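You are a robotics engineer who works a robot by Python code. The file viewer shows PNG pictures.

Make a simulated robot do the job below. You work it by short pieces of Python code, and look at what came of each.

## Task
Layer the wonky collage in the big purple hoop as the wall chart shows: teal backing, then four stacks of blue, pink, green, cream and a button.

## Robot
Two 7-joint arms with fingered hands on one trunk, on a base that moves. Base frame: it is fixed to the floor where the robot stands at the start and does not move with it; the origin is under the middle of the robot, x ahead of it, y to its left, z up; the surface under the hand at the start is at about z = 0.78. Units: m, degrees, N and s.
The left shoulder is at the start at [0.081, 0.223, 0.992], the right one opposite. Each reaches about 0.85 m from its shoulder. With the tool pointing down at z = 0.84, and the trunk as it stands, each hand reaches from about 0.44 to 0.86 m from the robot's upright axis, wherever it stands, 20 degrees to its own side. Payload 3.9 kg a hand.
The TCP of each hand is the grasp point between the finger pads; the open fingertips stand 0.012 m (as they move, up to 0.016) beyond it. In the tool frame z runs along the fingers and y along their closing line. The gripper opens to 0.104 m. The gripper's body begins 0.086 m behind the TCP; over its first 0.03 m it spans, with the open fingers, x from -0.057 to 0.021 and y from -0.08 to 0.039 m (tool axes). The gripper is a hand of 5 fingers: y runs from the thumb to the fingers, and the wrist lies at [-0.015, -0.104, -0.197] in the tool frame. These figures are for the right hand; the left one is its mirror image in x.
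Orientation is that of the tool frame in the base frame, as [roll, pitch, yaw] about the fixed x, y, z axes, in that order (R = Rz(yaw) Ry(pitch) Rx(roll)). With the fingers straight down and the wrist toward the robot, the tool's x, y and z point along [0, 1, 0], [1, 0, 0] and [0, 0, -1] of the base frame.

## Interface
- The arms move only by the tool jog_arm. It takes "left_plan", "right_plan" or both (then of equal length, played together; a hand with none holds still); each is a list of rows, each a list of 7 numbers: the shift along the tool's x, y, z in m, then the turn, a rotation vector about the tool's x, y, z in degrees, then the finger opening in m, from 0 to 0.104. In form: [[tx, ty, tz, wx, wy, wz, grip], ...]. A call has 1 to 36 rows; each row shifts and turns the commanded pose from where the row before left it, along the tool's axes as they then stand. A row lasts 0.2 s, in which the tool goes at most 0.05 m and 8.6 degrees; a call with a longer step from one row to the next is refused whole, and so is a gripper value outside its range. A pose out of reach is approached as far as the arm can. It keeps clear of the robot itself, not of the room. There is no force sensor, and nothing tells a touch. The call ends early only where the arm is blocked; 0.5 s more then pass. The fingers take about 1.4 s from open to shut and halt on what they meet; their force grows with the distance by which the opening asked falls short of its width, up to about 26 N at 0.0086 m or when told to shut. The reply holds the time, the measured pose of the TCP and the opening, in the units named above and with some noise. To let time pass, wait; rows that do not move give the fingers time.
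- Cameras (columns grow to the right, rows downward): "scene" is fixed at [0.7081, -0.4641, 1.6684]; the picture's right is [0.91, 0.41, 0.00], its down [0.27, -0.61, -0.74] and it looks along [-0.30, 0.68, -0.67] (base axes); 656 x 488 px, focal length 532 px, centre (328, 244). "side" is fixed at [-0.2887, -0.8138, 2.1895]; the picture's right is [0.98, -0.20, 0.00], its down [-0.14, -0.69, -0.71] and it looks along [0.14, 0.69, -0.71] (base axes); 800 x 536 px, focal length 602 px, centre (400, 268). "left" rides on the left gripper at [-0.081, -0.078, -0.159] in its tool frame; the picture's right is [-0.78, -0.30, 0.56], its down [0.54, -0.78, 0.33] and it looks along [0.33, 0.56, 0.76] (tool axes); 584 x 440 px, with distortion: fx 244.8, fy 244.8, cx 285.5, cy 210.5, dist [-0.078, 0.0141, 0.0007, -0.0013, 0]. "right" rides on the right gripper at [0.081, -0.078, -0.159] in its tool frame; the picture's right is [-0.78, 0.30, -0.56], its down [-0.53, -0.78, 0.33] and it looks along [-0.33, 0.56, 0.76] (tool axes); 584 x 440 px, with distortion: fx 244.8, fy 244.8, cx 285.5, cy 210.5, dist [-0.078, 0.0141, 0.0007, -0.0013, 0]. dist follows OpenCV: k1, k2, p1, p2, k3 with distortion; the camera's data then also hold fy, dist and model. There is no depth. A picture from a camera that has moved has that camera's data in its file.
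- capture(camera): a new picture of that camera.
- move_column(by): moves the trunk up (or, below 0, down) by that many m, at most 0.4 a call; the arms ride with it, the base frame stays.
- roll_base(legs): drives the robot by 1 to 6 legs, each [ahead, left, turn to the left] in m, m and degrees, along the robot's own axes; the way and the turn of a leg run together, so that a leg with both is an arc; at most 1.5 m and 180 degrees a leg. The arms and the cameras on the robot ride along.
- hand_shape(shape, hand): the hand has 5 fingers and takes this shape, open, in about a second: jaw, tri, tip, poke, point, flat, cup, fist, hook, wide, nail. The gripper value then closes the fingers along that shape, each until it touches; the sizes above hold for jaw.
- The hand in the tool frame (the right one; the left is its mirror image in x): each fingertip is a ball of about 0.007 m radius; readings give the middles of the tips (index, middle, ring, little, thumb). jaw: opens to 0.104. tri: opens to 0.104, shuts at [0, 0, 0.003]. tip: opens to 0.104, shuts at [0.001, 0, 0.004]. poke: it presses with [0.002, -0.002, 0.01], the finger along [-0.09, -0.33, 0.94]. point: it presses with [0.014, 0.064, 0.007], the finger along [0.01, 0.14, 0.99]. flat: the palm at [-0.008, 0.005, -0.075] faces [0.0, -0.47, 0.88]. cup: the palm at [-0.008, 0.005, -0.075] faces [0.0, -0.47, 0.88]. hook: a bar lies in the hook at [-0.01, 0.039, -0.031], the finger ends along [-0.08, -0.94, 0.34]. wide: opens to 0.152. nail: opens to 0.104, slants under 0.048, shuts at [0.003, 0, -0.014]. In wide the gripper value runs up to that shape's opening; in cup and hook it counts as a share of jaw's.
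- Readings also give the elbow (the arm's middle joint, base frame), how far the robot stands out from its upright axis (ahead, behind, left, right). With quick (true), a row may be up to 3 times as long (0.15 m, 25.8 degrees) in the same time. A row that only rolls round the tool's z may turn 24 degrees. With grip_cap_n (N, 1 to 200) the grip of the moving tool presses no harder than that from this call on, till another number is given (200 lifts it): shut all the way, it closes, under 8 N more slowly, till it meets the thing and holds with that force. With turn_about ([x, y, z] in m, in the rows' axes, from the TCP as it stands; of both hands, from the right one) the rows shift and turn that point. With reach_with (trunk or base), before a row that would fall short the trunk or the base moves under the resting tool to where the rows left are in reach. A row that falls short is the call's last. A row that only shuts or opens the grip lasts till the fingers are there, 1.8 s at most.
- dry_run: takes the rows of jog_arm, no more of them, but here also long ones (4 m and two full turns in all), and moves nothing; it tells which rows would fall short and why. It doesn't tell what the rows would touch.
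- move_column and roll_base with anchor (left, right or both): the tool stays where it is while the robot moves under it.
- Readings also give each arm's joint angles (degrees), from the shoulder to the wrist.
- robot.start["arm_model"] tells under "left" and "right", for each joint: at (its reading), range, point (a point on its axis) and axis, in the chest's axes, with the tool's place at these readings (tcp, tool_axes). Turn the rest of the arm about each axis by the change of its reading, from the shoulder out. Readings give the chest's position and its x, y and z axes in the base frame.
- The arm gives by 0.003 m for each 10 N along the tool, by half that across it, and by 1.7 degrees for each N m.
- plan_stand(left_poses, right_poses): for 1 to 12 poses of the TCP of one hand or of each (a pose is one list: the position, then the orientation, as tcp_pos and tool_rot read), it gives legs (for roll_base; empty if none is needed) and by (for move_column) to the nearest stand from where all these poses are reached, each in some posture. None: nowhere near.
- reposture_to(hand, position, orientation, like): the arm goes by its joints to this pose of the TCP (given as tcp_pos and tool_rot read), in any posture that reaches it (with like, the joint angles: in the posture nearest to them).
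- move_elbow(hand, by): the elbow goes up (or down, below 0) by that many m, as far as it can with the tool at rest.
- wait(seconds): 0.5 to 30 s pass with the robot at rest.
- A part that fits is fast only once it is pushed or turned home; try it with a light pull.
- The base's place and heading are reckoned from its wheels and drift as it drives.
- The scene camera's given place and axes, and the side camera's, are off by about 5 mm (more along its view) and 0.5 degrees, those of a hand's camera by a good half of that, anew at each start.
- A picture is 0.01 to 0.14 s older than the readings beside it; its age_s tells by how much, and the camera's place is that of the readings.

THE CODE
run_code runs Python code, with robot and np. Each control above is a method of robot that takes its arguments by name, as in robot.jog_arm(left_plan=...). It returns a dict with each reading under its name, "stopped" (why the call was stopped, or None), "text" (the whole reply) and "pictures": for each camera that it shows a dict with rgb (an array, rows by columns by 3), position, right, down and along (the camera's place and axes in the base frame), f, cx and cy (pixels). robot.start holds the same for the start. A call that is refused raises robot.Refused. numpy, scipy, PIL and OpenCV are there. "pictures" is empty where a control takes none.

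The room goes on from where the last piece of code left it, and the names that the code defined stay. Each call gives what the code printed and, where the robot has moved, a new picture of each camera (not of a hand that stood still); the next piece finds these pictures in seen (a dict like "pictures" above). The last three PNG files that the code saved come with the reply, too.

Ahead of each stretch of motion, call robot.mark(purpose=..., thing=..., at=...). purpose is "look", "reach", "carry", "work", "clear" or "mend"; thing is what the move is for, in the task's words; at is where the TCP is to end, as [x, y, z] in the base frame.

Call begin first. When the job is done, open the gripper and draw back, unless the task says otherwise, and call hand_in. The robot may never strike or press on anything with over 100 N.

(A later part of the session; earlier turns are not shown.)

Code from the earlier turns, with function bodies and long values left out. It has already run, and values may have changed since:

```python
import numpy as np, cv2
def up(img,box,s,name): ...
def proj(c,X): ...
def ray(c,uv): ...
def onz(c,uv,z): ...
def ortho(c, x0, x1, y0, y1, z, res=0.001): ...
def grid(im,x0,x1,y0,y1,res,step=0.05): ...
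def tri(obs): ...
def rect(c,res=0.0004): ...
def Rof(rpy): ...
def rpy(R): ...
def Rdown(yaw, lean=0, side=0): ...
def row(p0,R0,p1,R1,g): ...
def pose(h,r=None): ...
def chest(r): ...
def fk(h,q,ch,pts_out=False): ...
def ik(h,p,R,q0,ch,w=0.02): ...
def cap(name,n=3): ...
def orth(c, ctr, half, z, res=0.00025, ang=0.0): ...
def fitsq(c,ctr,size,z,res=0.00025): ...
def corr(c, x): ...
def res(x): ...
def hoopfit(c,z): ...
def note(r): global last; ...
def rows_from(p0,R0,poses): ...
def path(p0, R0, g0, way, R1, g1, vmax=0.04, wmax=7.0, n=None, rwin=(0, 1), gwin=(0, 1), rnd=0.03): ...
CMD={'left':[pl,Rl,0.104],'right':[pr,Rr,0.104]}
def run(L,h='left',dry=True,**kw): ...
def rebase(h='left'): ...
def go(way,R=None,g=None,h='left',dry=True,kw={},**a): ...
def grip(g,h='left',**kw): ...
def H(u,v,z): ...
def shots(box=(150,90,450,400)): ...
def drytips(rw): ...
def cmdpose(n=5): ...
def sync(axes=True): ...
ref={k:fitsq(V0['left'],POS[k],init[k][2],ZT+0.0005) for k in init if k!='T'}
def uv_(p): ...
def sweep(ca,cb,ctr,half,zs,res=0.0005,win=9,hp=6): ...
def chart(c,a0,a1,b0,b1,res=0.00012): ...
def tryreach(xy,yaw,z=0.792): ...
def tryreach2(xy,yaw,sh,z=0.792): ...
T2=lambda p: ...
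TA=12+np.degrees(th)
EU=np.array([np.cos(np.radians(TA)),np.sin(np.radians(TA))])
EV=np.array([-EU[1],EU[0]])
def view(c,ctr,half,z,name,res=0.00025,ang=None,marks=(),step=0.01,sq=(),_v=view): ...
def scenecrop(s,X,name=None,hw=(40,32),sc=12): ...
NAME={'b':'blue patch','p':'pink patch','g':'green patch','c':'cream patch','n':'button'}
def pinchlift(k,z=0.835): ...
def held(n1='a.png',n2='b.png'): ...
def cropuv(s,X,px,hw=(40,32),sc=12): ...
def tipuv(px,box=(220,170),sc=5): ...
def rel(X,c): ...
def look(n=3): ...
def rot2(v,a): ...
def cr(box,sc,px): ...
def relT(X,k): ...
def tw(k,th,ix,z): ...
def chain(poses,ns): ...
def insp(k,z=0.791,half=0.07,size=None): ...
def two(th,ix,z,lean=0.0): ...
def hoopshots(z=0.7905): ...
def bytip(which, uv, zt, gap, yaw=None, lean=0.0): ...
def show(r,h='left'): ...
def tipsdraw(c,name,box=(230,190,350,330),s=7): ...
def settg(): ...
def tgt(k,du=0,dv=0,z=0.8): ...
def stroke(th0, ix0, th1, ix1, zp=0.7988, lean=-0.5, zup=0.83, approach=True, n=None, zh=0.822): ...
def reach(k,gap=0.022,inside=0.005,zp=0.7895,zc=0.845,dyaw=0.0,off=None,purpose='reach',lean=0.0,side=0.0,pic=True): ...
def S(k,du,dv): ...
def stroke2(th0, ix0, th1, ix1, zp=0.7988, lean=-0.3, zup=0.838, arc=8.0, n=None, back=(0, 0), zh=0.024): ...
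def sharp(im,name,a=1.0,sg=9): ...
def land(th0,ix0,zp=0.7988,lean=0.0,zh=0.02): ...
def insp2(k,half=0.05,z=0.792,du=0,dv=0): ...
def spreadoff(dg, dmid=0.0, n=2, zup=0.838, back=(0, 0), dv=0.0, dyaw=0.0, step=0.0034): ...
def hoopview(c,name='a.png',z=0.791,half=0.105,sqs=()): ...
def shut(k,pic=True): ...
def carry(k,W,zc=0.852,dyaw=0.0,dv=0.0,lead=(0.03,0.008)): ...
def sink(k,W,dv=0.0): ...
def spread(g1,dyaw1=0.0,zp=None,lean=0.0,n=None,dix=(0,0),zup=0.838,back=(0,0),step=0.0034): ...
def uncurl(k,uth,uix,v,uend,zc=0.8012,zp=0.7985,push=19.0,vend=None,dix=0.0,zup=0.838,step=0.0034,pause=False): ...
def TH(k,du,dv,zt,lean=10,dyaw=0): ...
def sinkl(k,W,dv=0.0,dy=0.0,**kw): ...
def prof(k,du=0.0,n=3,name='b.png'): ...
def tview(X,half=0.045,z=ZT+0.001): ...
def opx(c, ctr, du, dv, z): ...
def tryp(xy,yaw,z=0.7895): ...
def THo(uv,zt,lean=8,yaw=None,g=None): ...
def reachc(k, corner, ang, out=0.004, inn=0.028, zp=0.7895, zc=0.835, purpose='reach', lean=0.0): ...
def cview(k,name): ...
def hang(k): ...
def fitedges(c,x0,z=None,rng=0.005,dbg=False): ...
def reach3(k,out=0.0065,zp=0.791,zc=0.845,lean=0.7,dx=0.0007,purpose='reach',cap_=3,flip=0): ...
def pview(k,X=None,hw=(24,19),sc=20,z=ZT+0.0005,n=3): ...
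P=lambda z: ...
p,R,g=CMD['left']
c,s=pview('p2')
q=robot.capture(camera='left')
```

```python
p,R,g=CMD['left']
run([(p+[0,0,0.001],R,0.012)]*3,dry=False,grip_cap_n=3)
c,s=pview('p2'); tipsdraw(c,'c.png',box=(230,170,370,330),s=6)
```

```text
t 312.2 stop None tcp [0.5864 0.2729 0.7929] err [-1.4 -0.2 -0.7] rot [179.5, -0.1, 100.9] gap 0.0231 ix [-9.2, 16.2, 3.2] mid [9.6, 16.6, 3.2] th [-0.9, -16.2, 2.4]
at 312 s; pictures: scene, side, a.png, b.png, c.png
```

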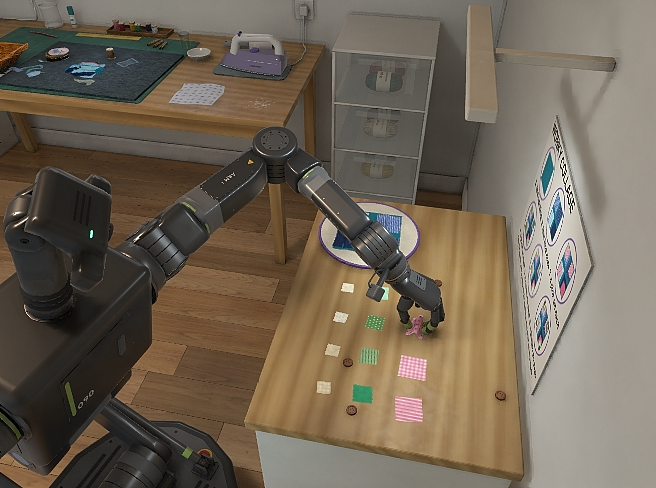

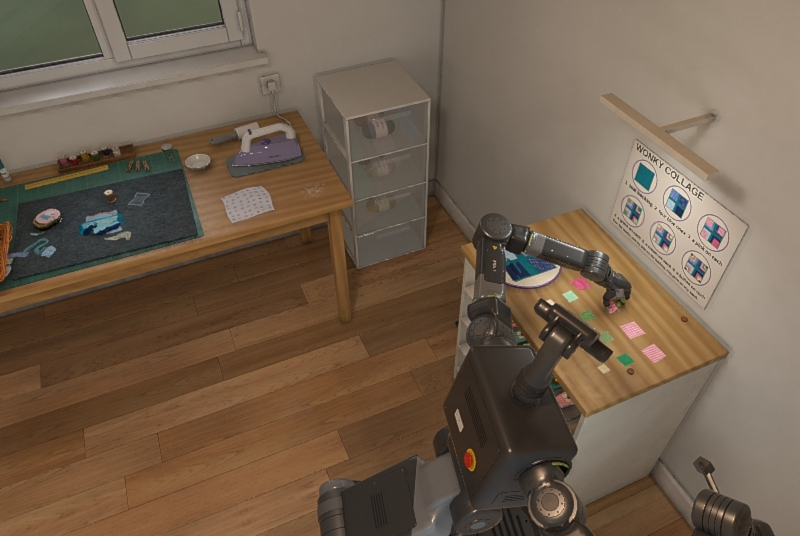

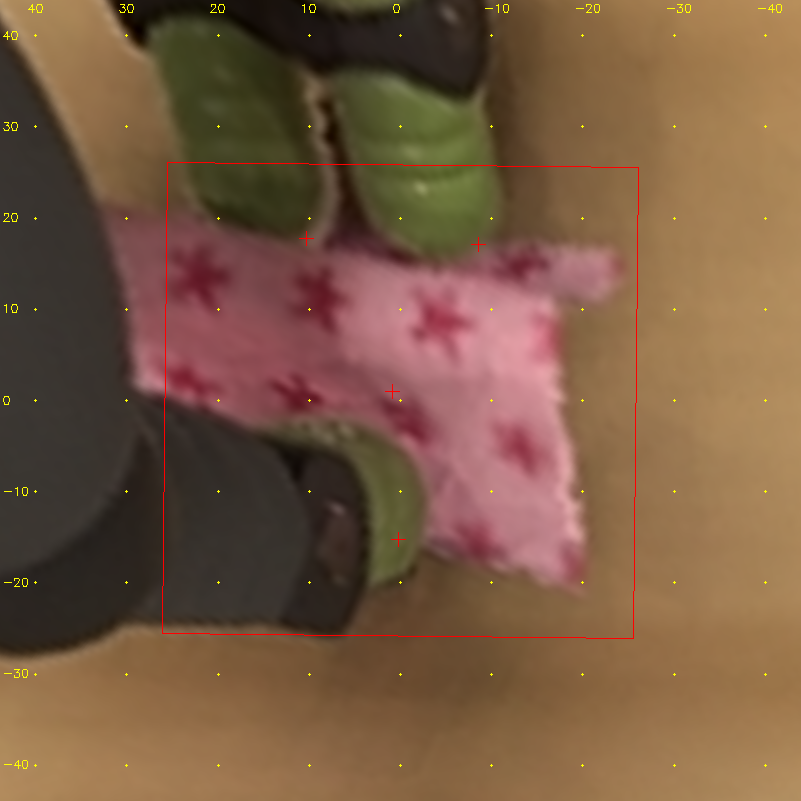

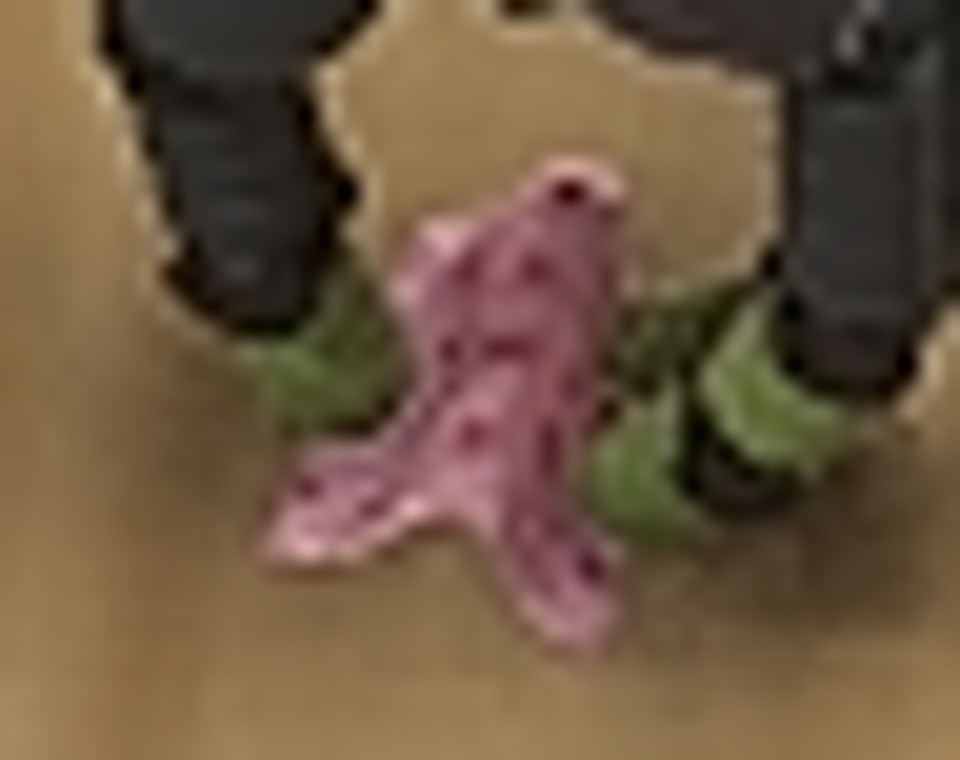

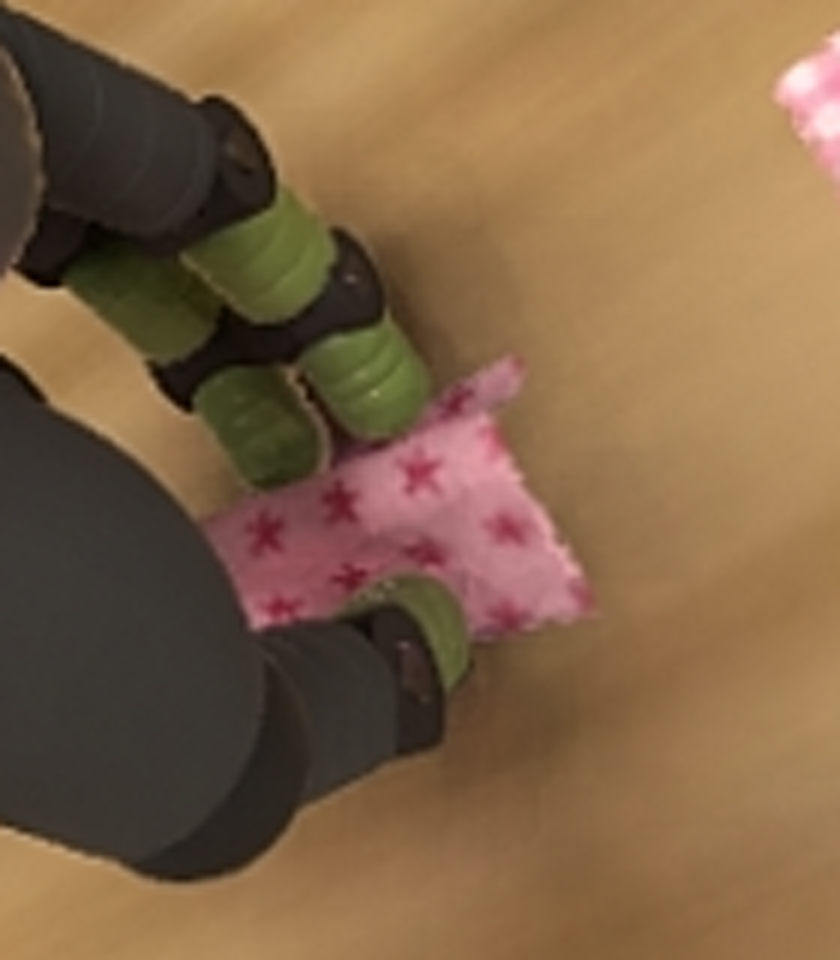

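```python
p,R,g=CMD['left']
robot.mark(purpose='carry',thing=NAME['p'],at=[float(v) for v in tgt('p1',0,0,0.805)])
run([(p+[0,0,dz],R,g) for dz in (0.001,0.003,0.007,0.014,0.022)],dry=False)
c,s=pview('p2',hw=(26,24),sc=18); tipsdraw(c,'c.png',box=(230,170,370,330),s=6)
```

```text
t 313.7 stop None tcp [0.5877 0.2727 0.815 ] err [-0.1 -0.4 -0.6] rot [179.5, -0.1, 100.9] gap 0.0154 ix [-9.0, 12.8, 3.5] mid [8.9, 13.3, 3.0] th [0.9, -12.3, 1.1]
at 314 s; pictures: scene, left, side, a.png, b.png, c.png
```

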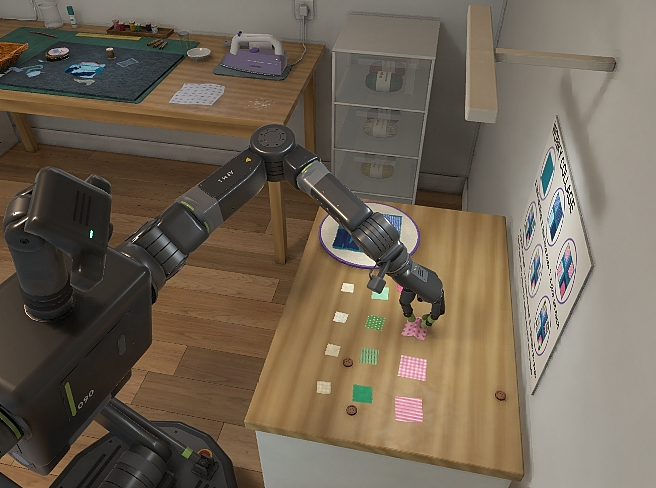

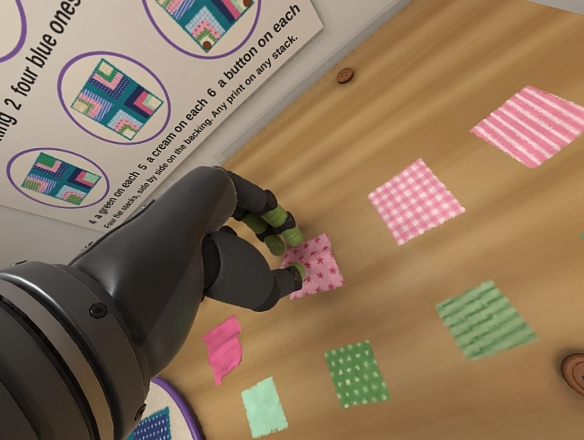

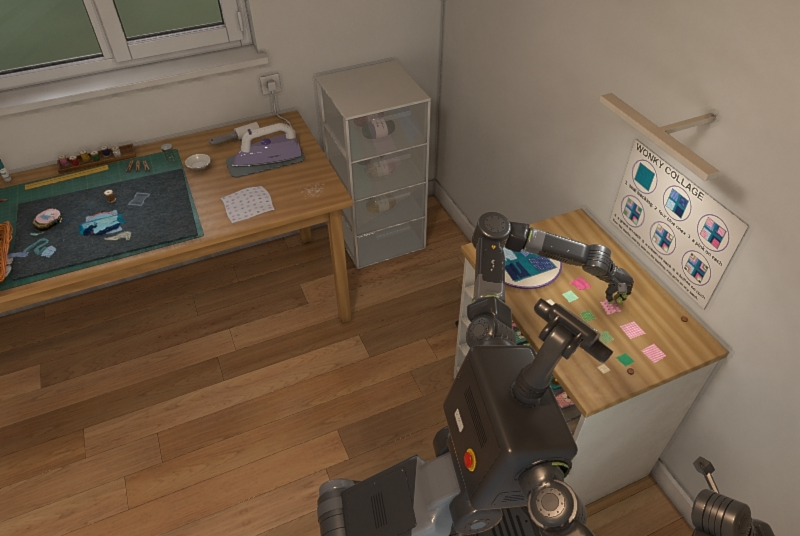

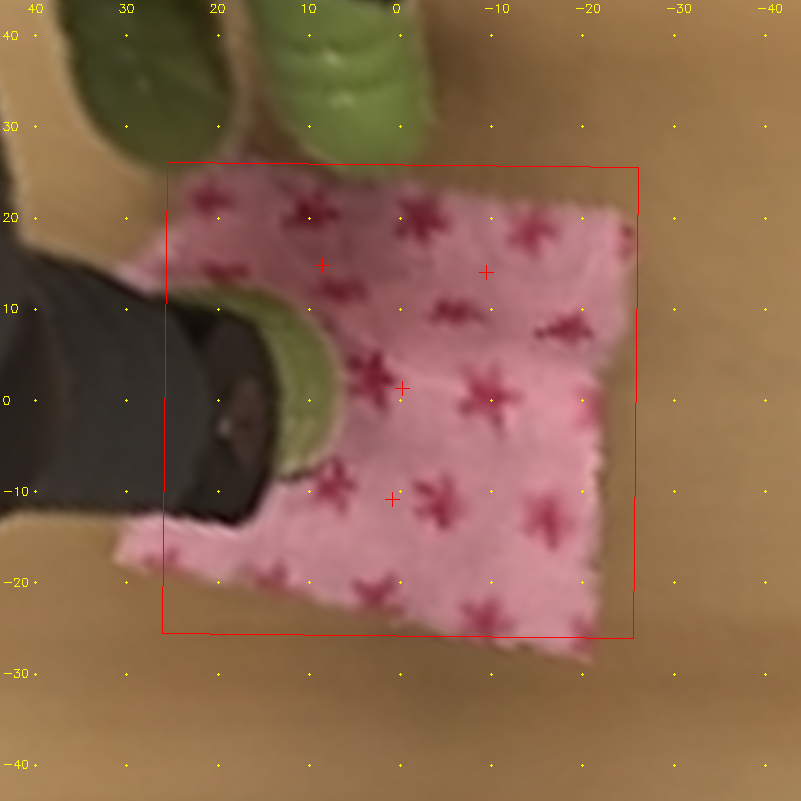

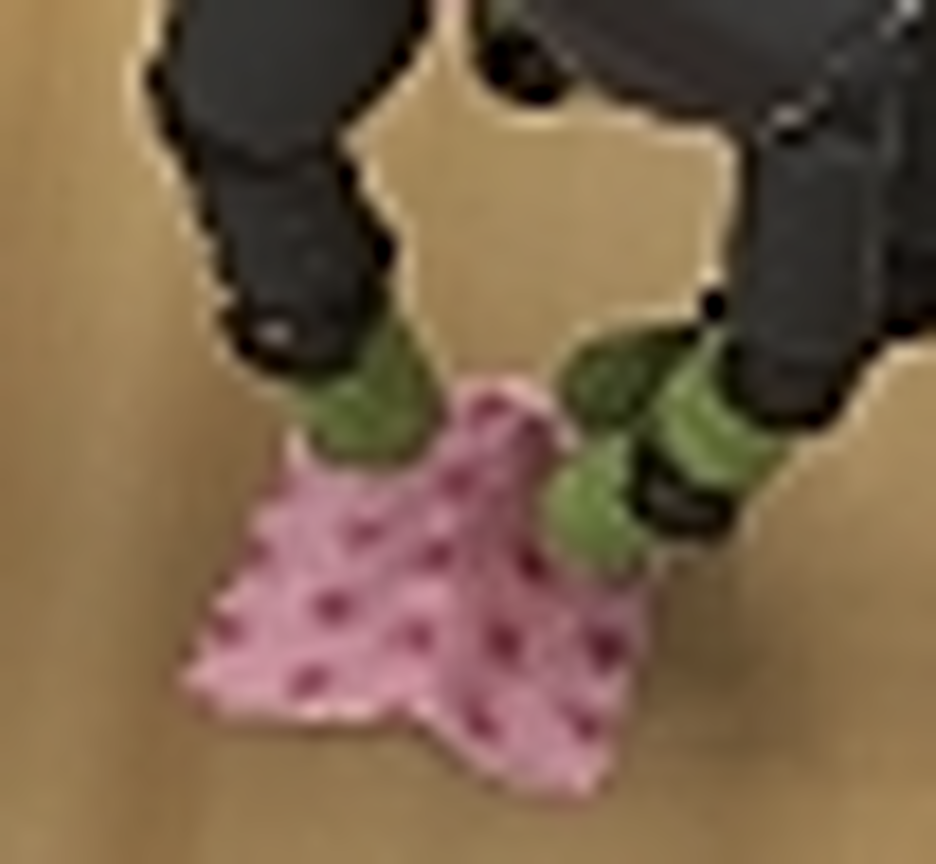

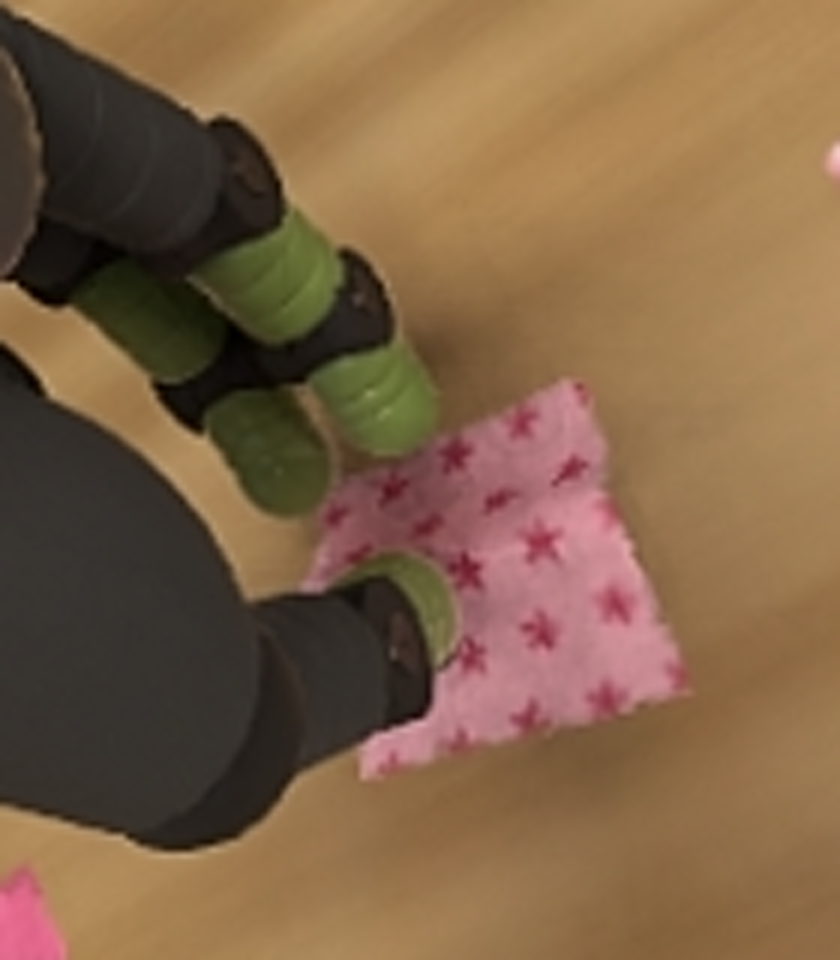

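```python
ref['p2']=np.r_[ref['p2'][:2]+0.0003*EU+0.0012*EV,TA-8.0,0.0517]
x,y,an,sz=ref['p2']; xy=np.array([x+0.0008,y]); R1=Rdown(90+an,0.7); gap=0.048
robot.mark(purpose='mend',thing=NAME['p'],at=[float(xy[0]),float(xy[1]),0.792])
P=lambda z: np.r_[xy,z]
L=[(P(0.814),Rdown(90+an+3.5,0.7),0.032),(P(0.809),R1,gap),(P(0.801),R1,gap),(P(0.795),R1,gap),(P(0.7908),R1,gap)]
run(L,dry=False,grip_cap_n=8)
c,s=pview('p2')
```

```text
t 315.2 stop None tcp [0.5865 0.275  0.7922] err [0.1 1.1 1.4] rot [179.4, -0.2, 93.7] gap 0.0478 ix [-9.4, 30.8, 3.9] mid [8.2, 30.9, 4.0] th [-0.2, -32.6, 1.8]
at 315 s; pictures: scene, left, side, a.png, b.png
```

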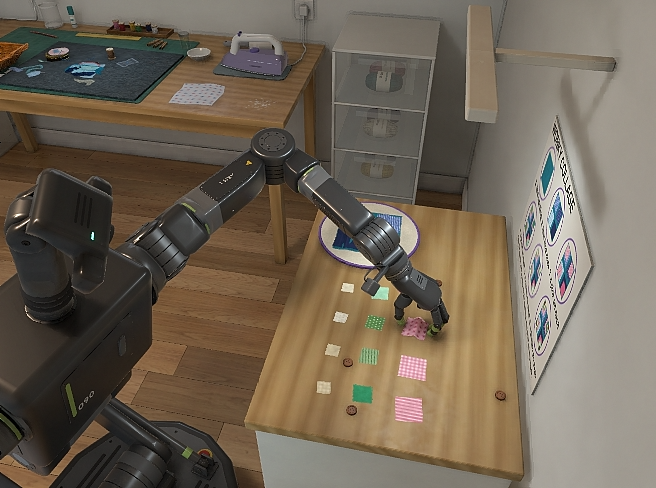

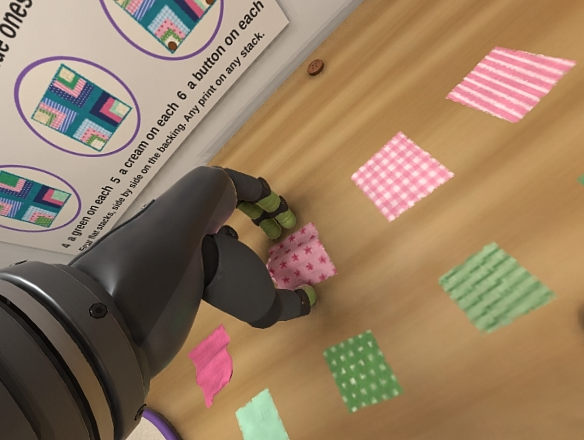

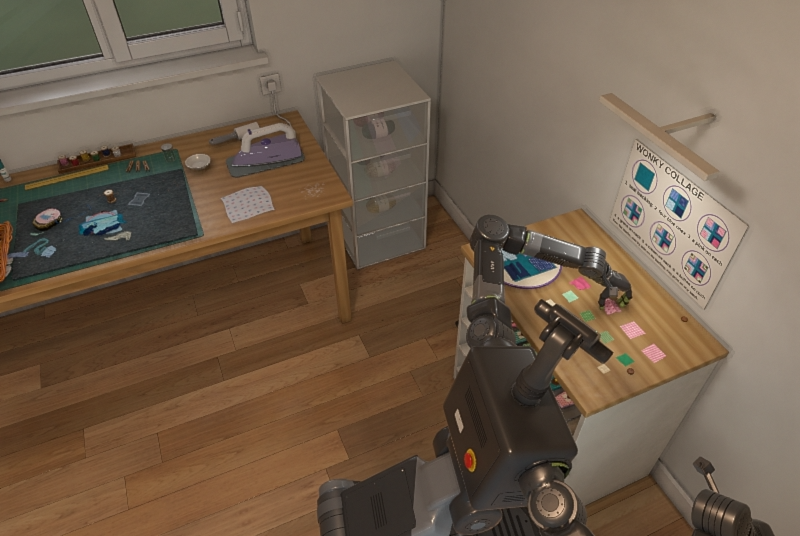

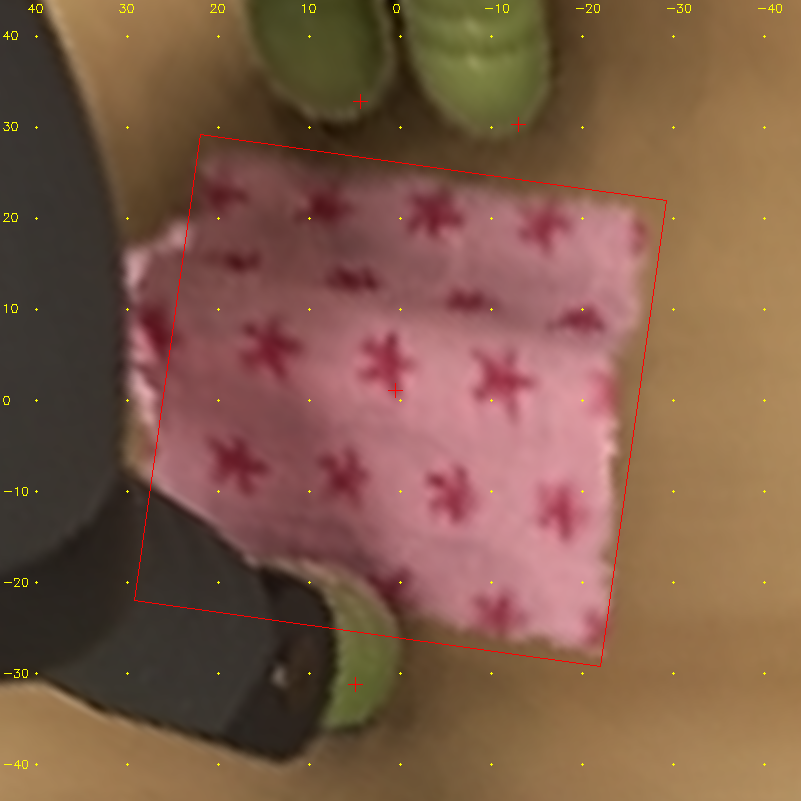

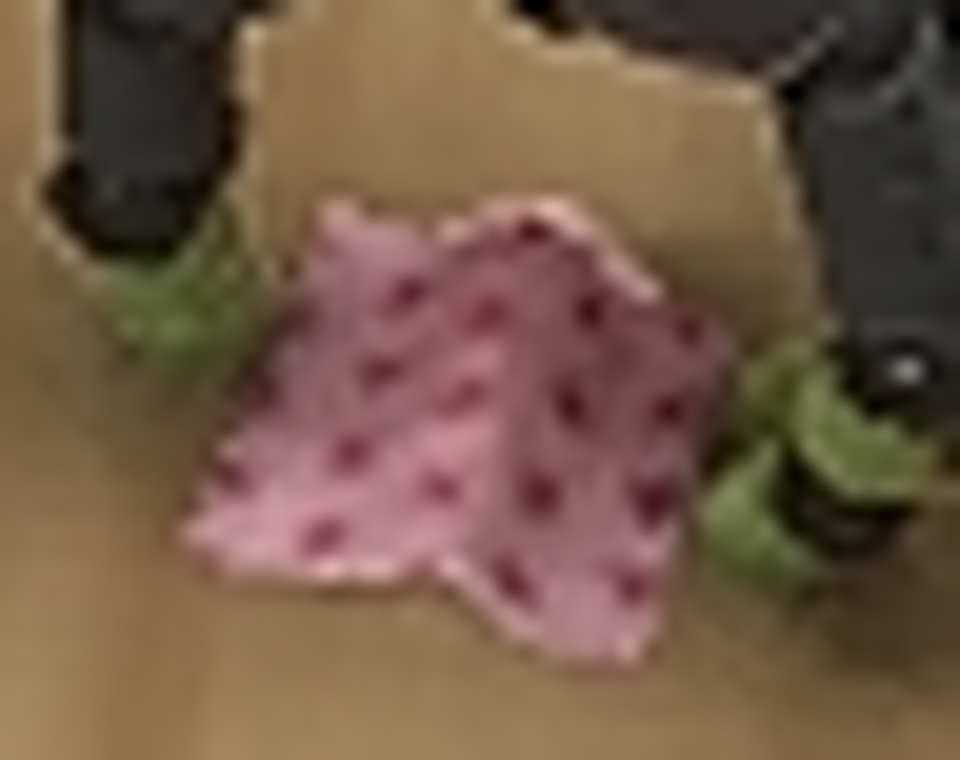

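```python
p,R,g=CMD['left']
run([(p,R,0.013)],dry=False,grip_cap_n=8)
c,s=pview('p2'); tipsdraw(c,'c.png',box=(230,170,370,330),s=6)
```

```text
t 316.0 stop None tcp [0.5844 0.2741 0.7924] err [-2.   0.2  1.6] rot [179.5, -0.2, 93.7] gap 0.0198 ix [-9.6, 17.2, 3.7] mid [7.6, 14.6, 4.1] th [0.0, -19.6, 4.1]
at 317 s; pictures: scene, left, side, a.png, b.png, c.png
```

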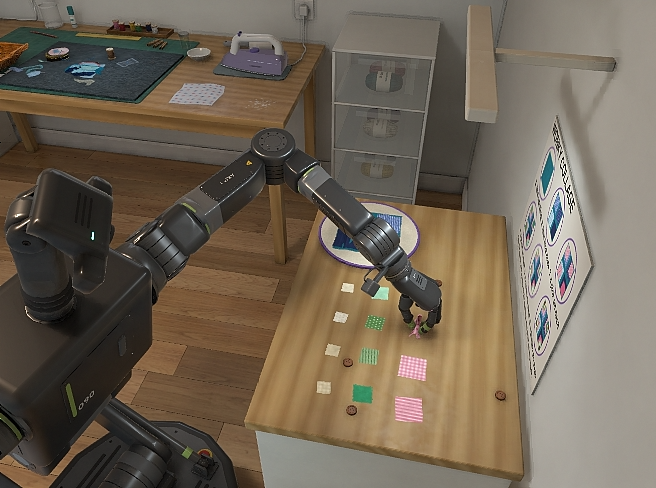

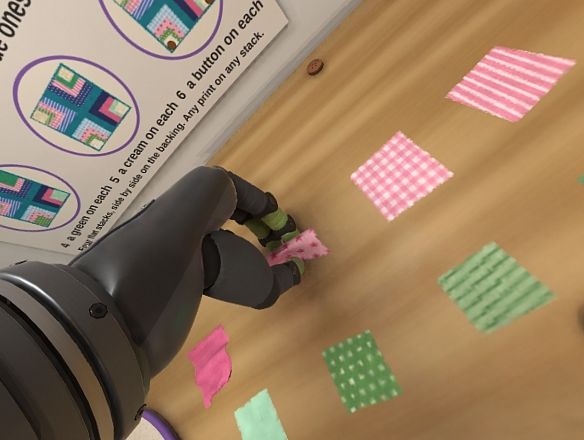

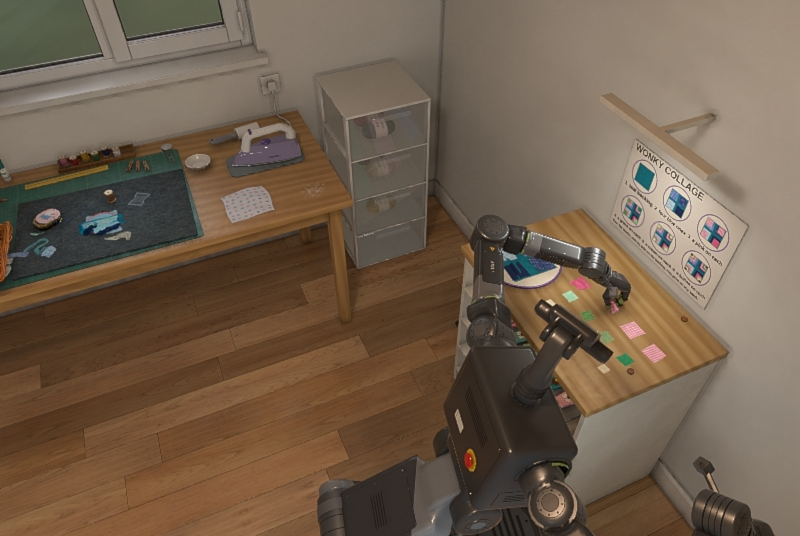

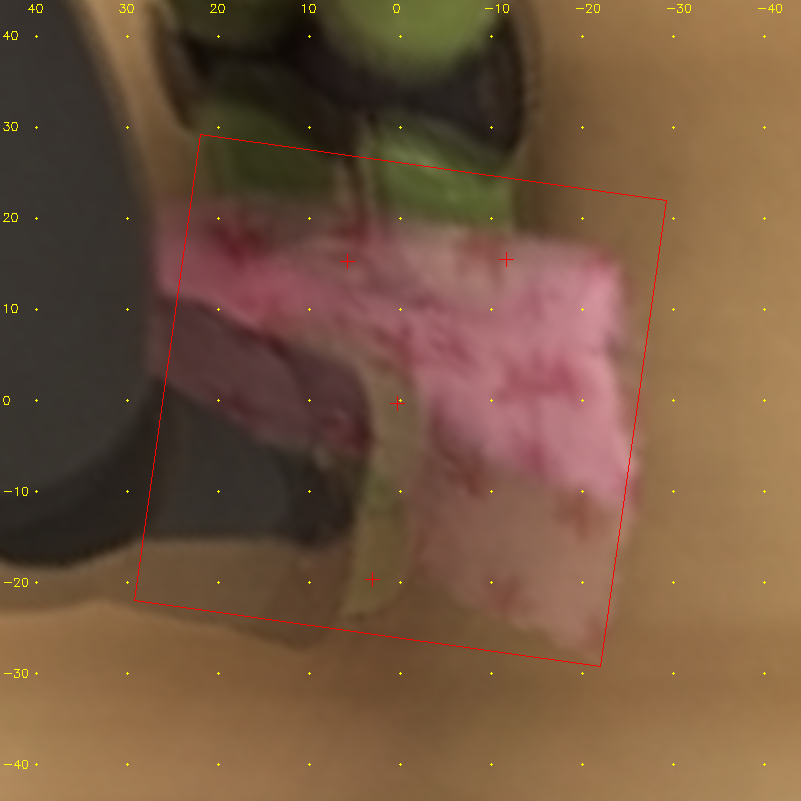

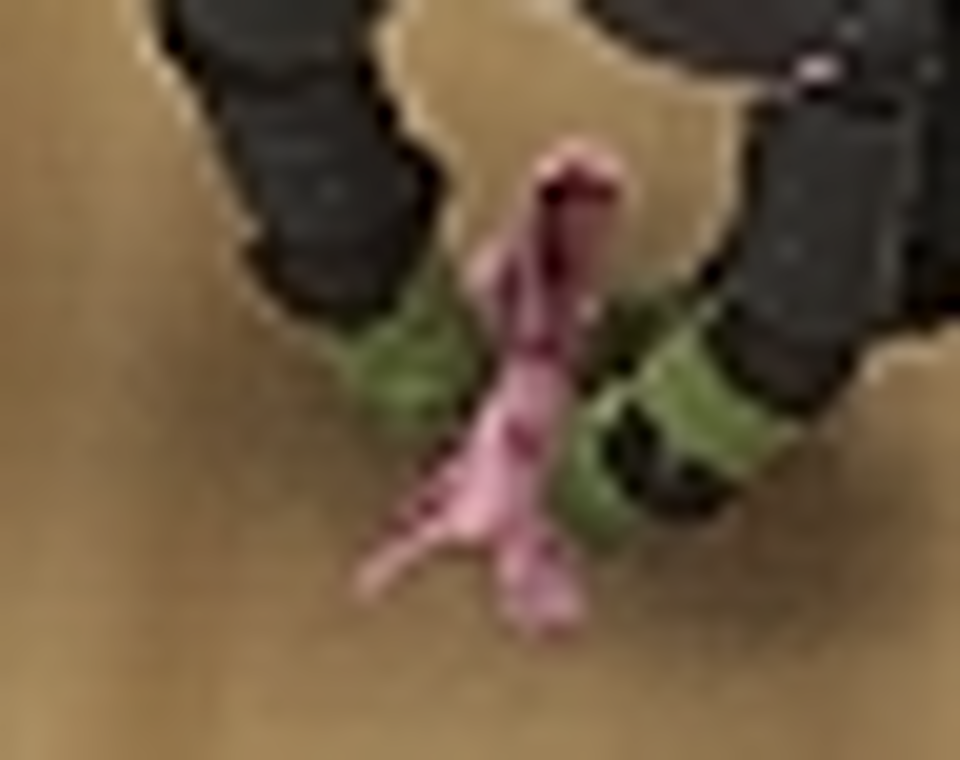

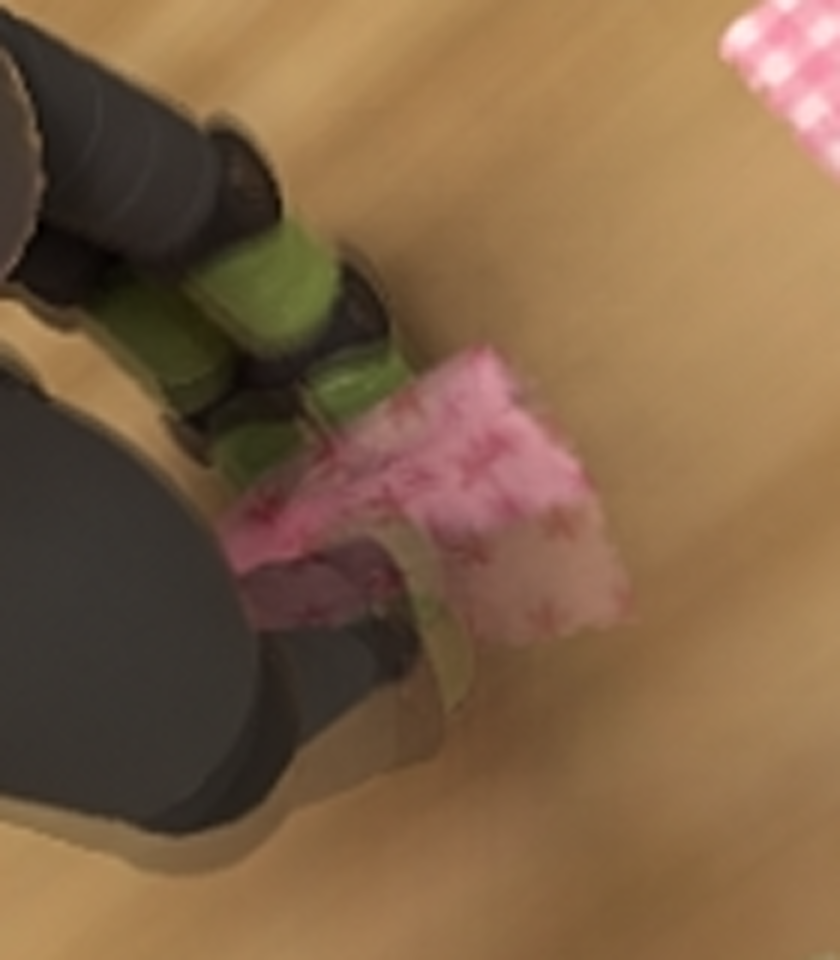

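```python
p,R,g=CMD['left']
robot.mark(purpose='carry',thing=NAME['p'],at=[float(v) for v in tgt('p1',0,0,0.812)])
run([(p+[0,0,dz],R,g) for dz in (0.003,0.009,0.018,0.028)],dry=False)
c,s=pview('p2',hw=(26,24),sc=18); tipsdraw(c,'c.png',box=(230,170,370,330),s=6)
```

```text
t 318.7 stop None tcp [0.5853 0.2747 0.8181] err [-1.1  0.8 -0.7] rot [179.4, -0.2, 93.8] gap 0.0095 ix [-7.0, 11.7, 2.4] mid [8.3, 8.0, 3.5] th [-0.5, -12.2, 3.3]
at 319 s; pictures: scene, left, side, a.png, b.png, c.png
```

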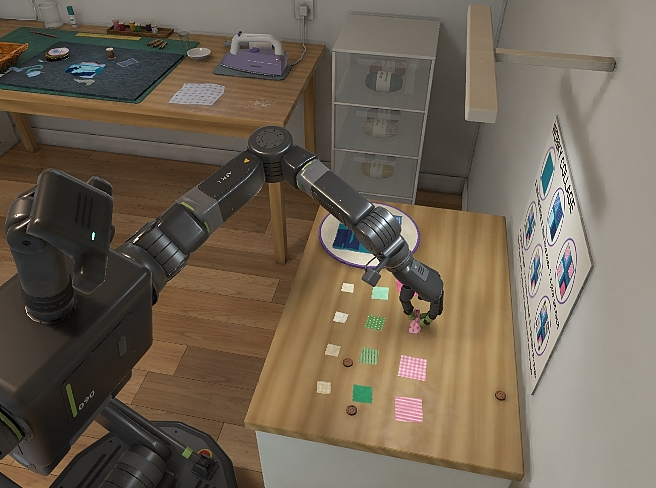

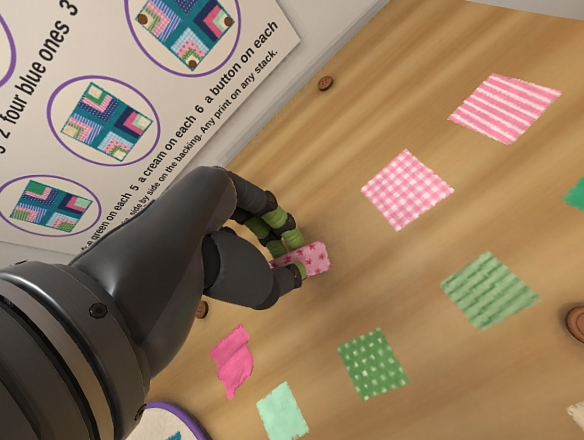

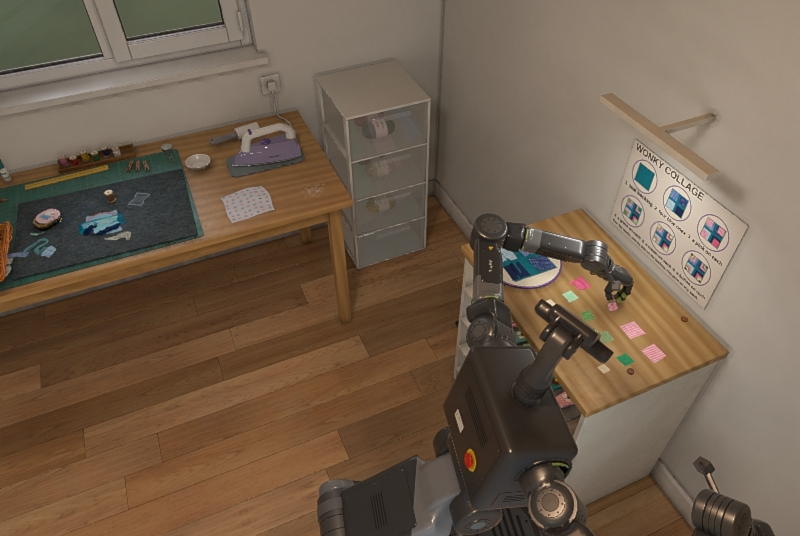

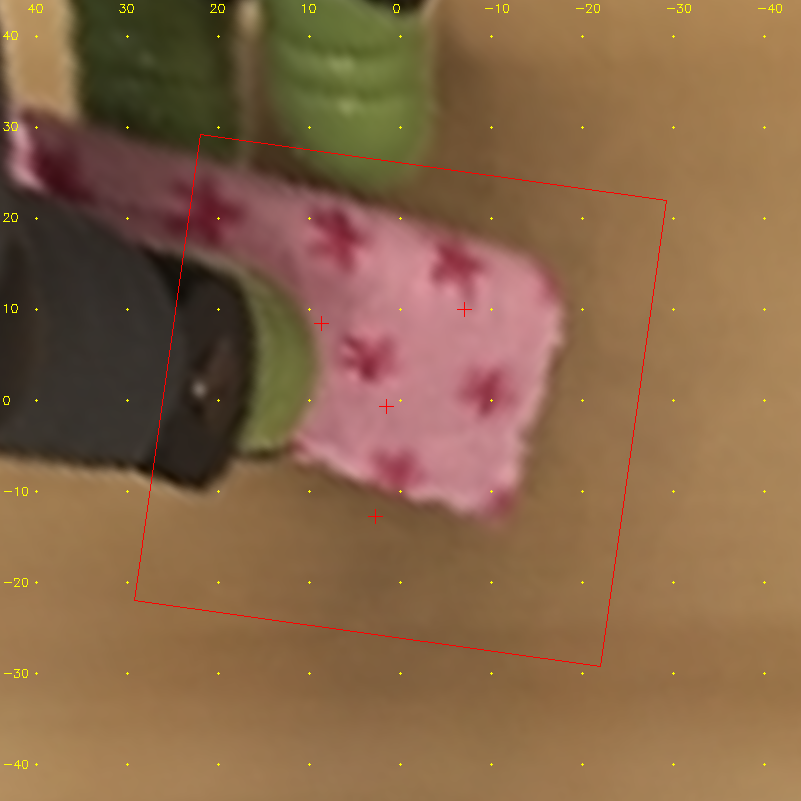

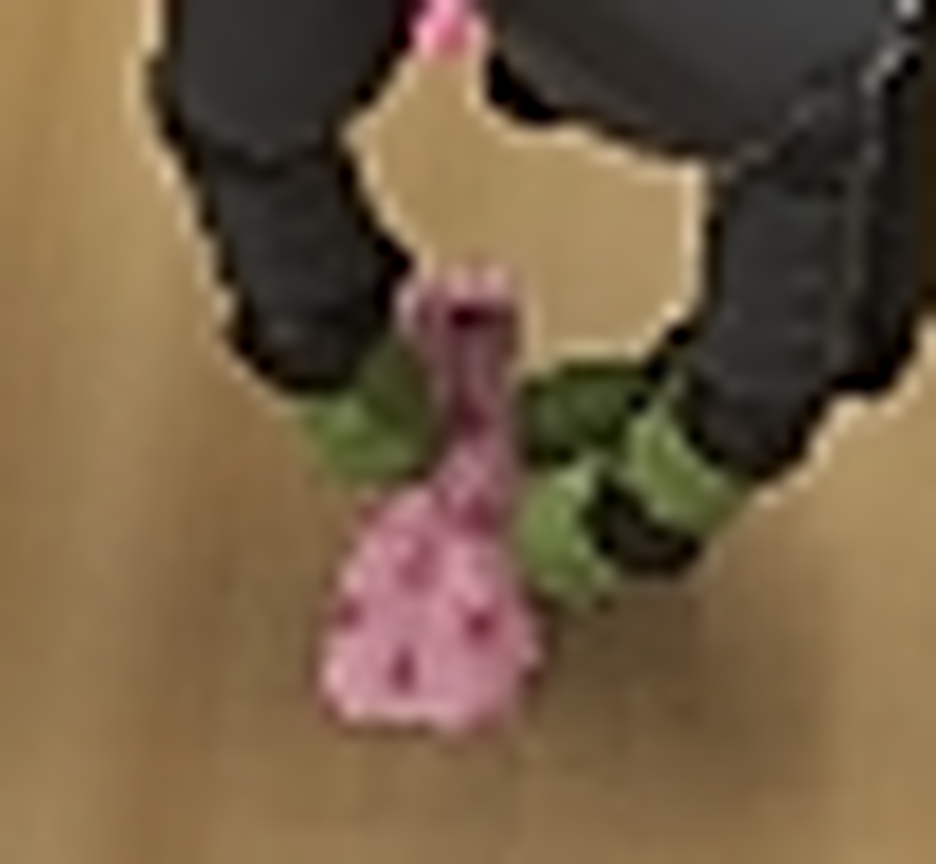

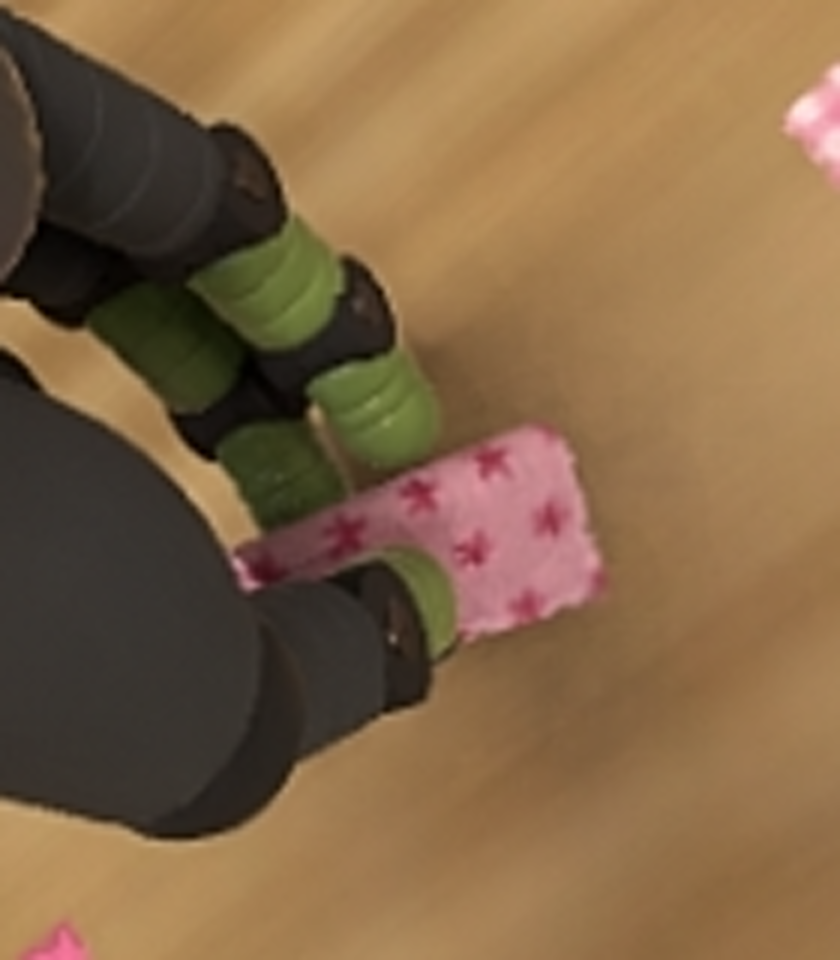

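```python
c,s=hang('p2')
print(robot.dry_run(left_plan=[[0,0,0,0,0,0,0.013]])['text'])
```

```text
every row is in reach
left fingertips at the last pose, as now bent (base frame): [[0.598, 0.267, 0.815], [0.593, 0.283, 0.815], [0.576, 0.299, 0.875], [0.574, 0.31, 0.881], [0.574, 0.274, 0.815]]
at 319 s; pictures: scene, side, a.png, b.png, c.png
```

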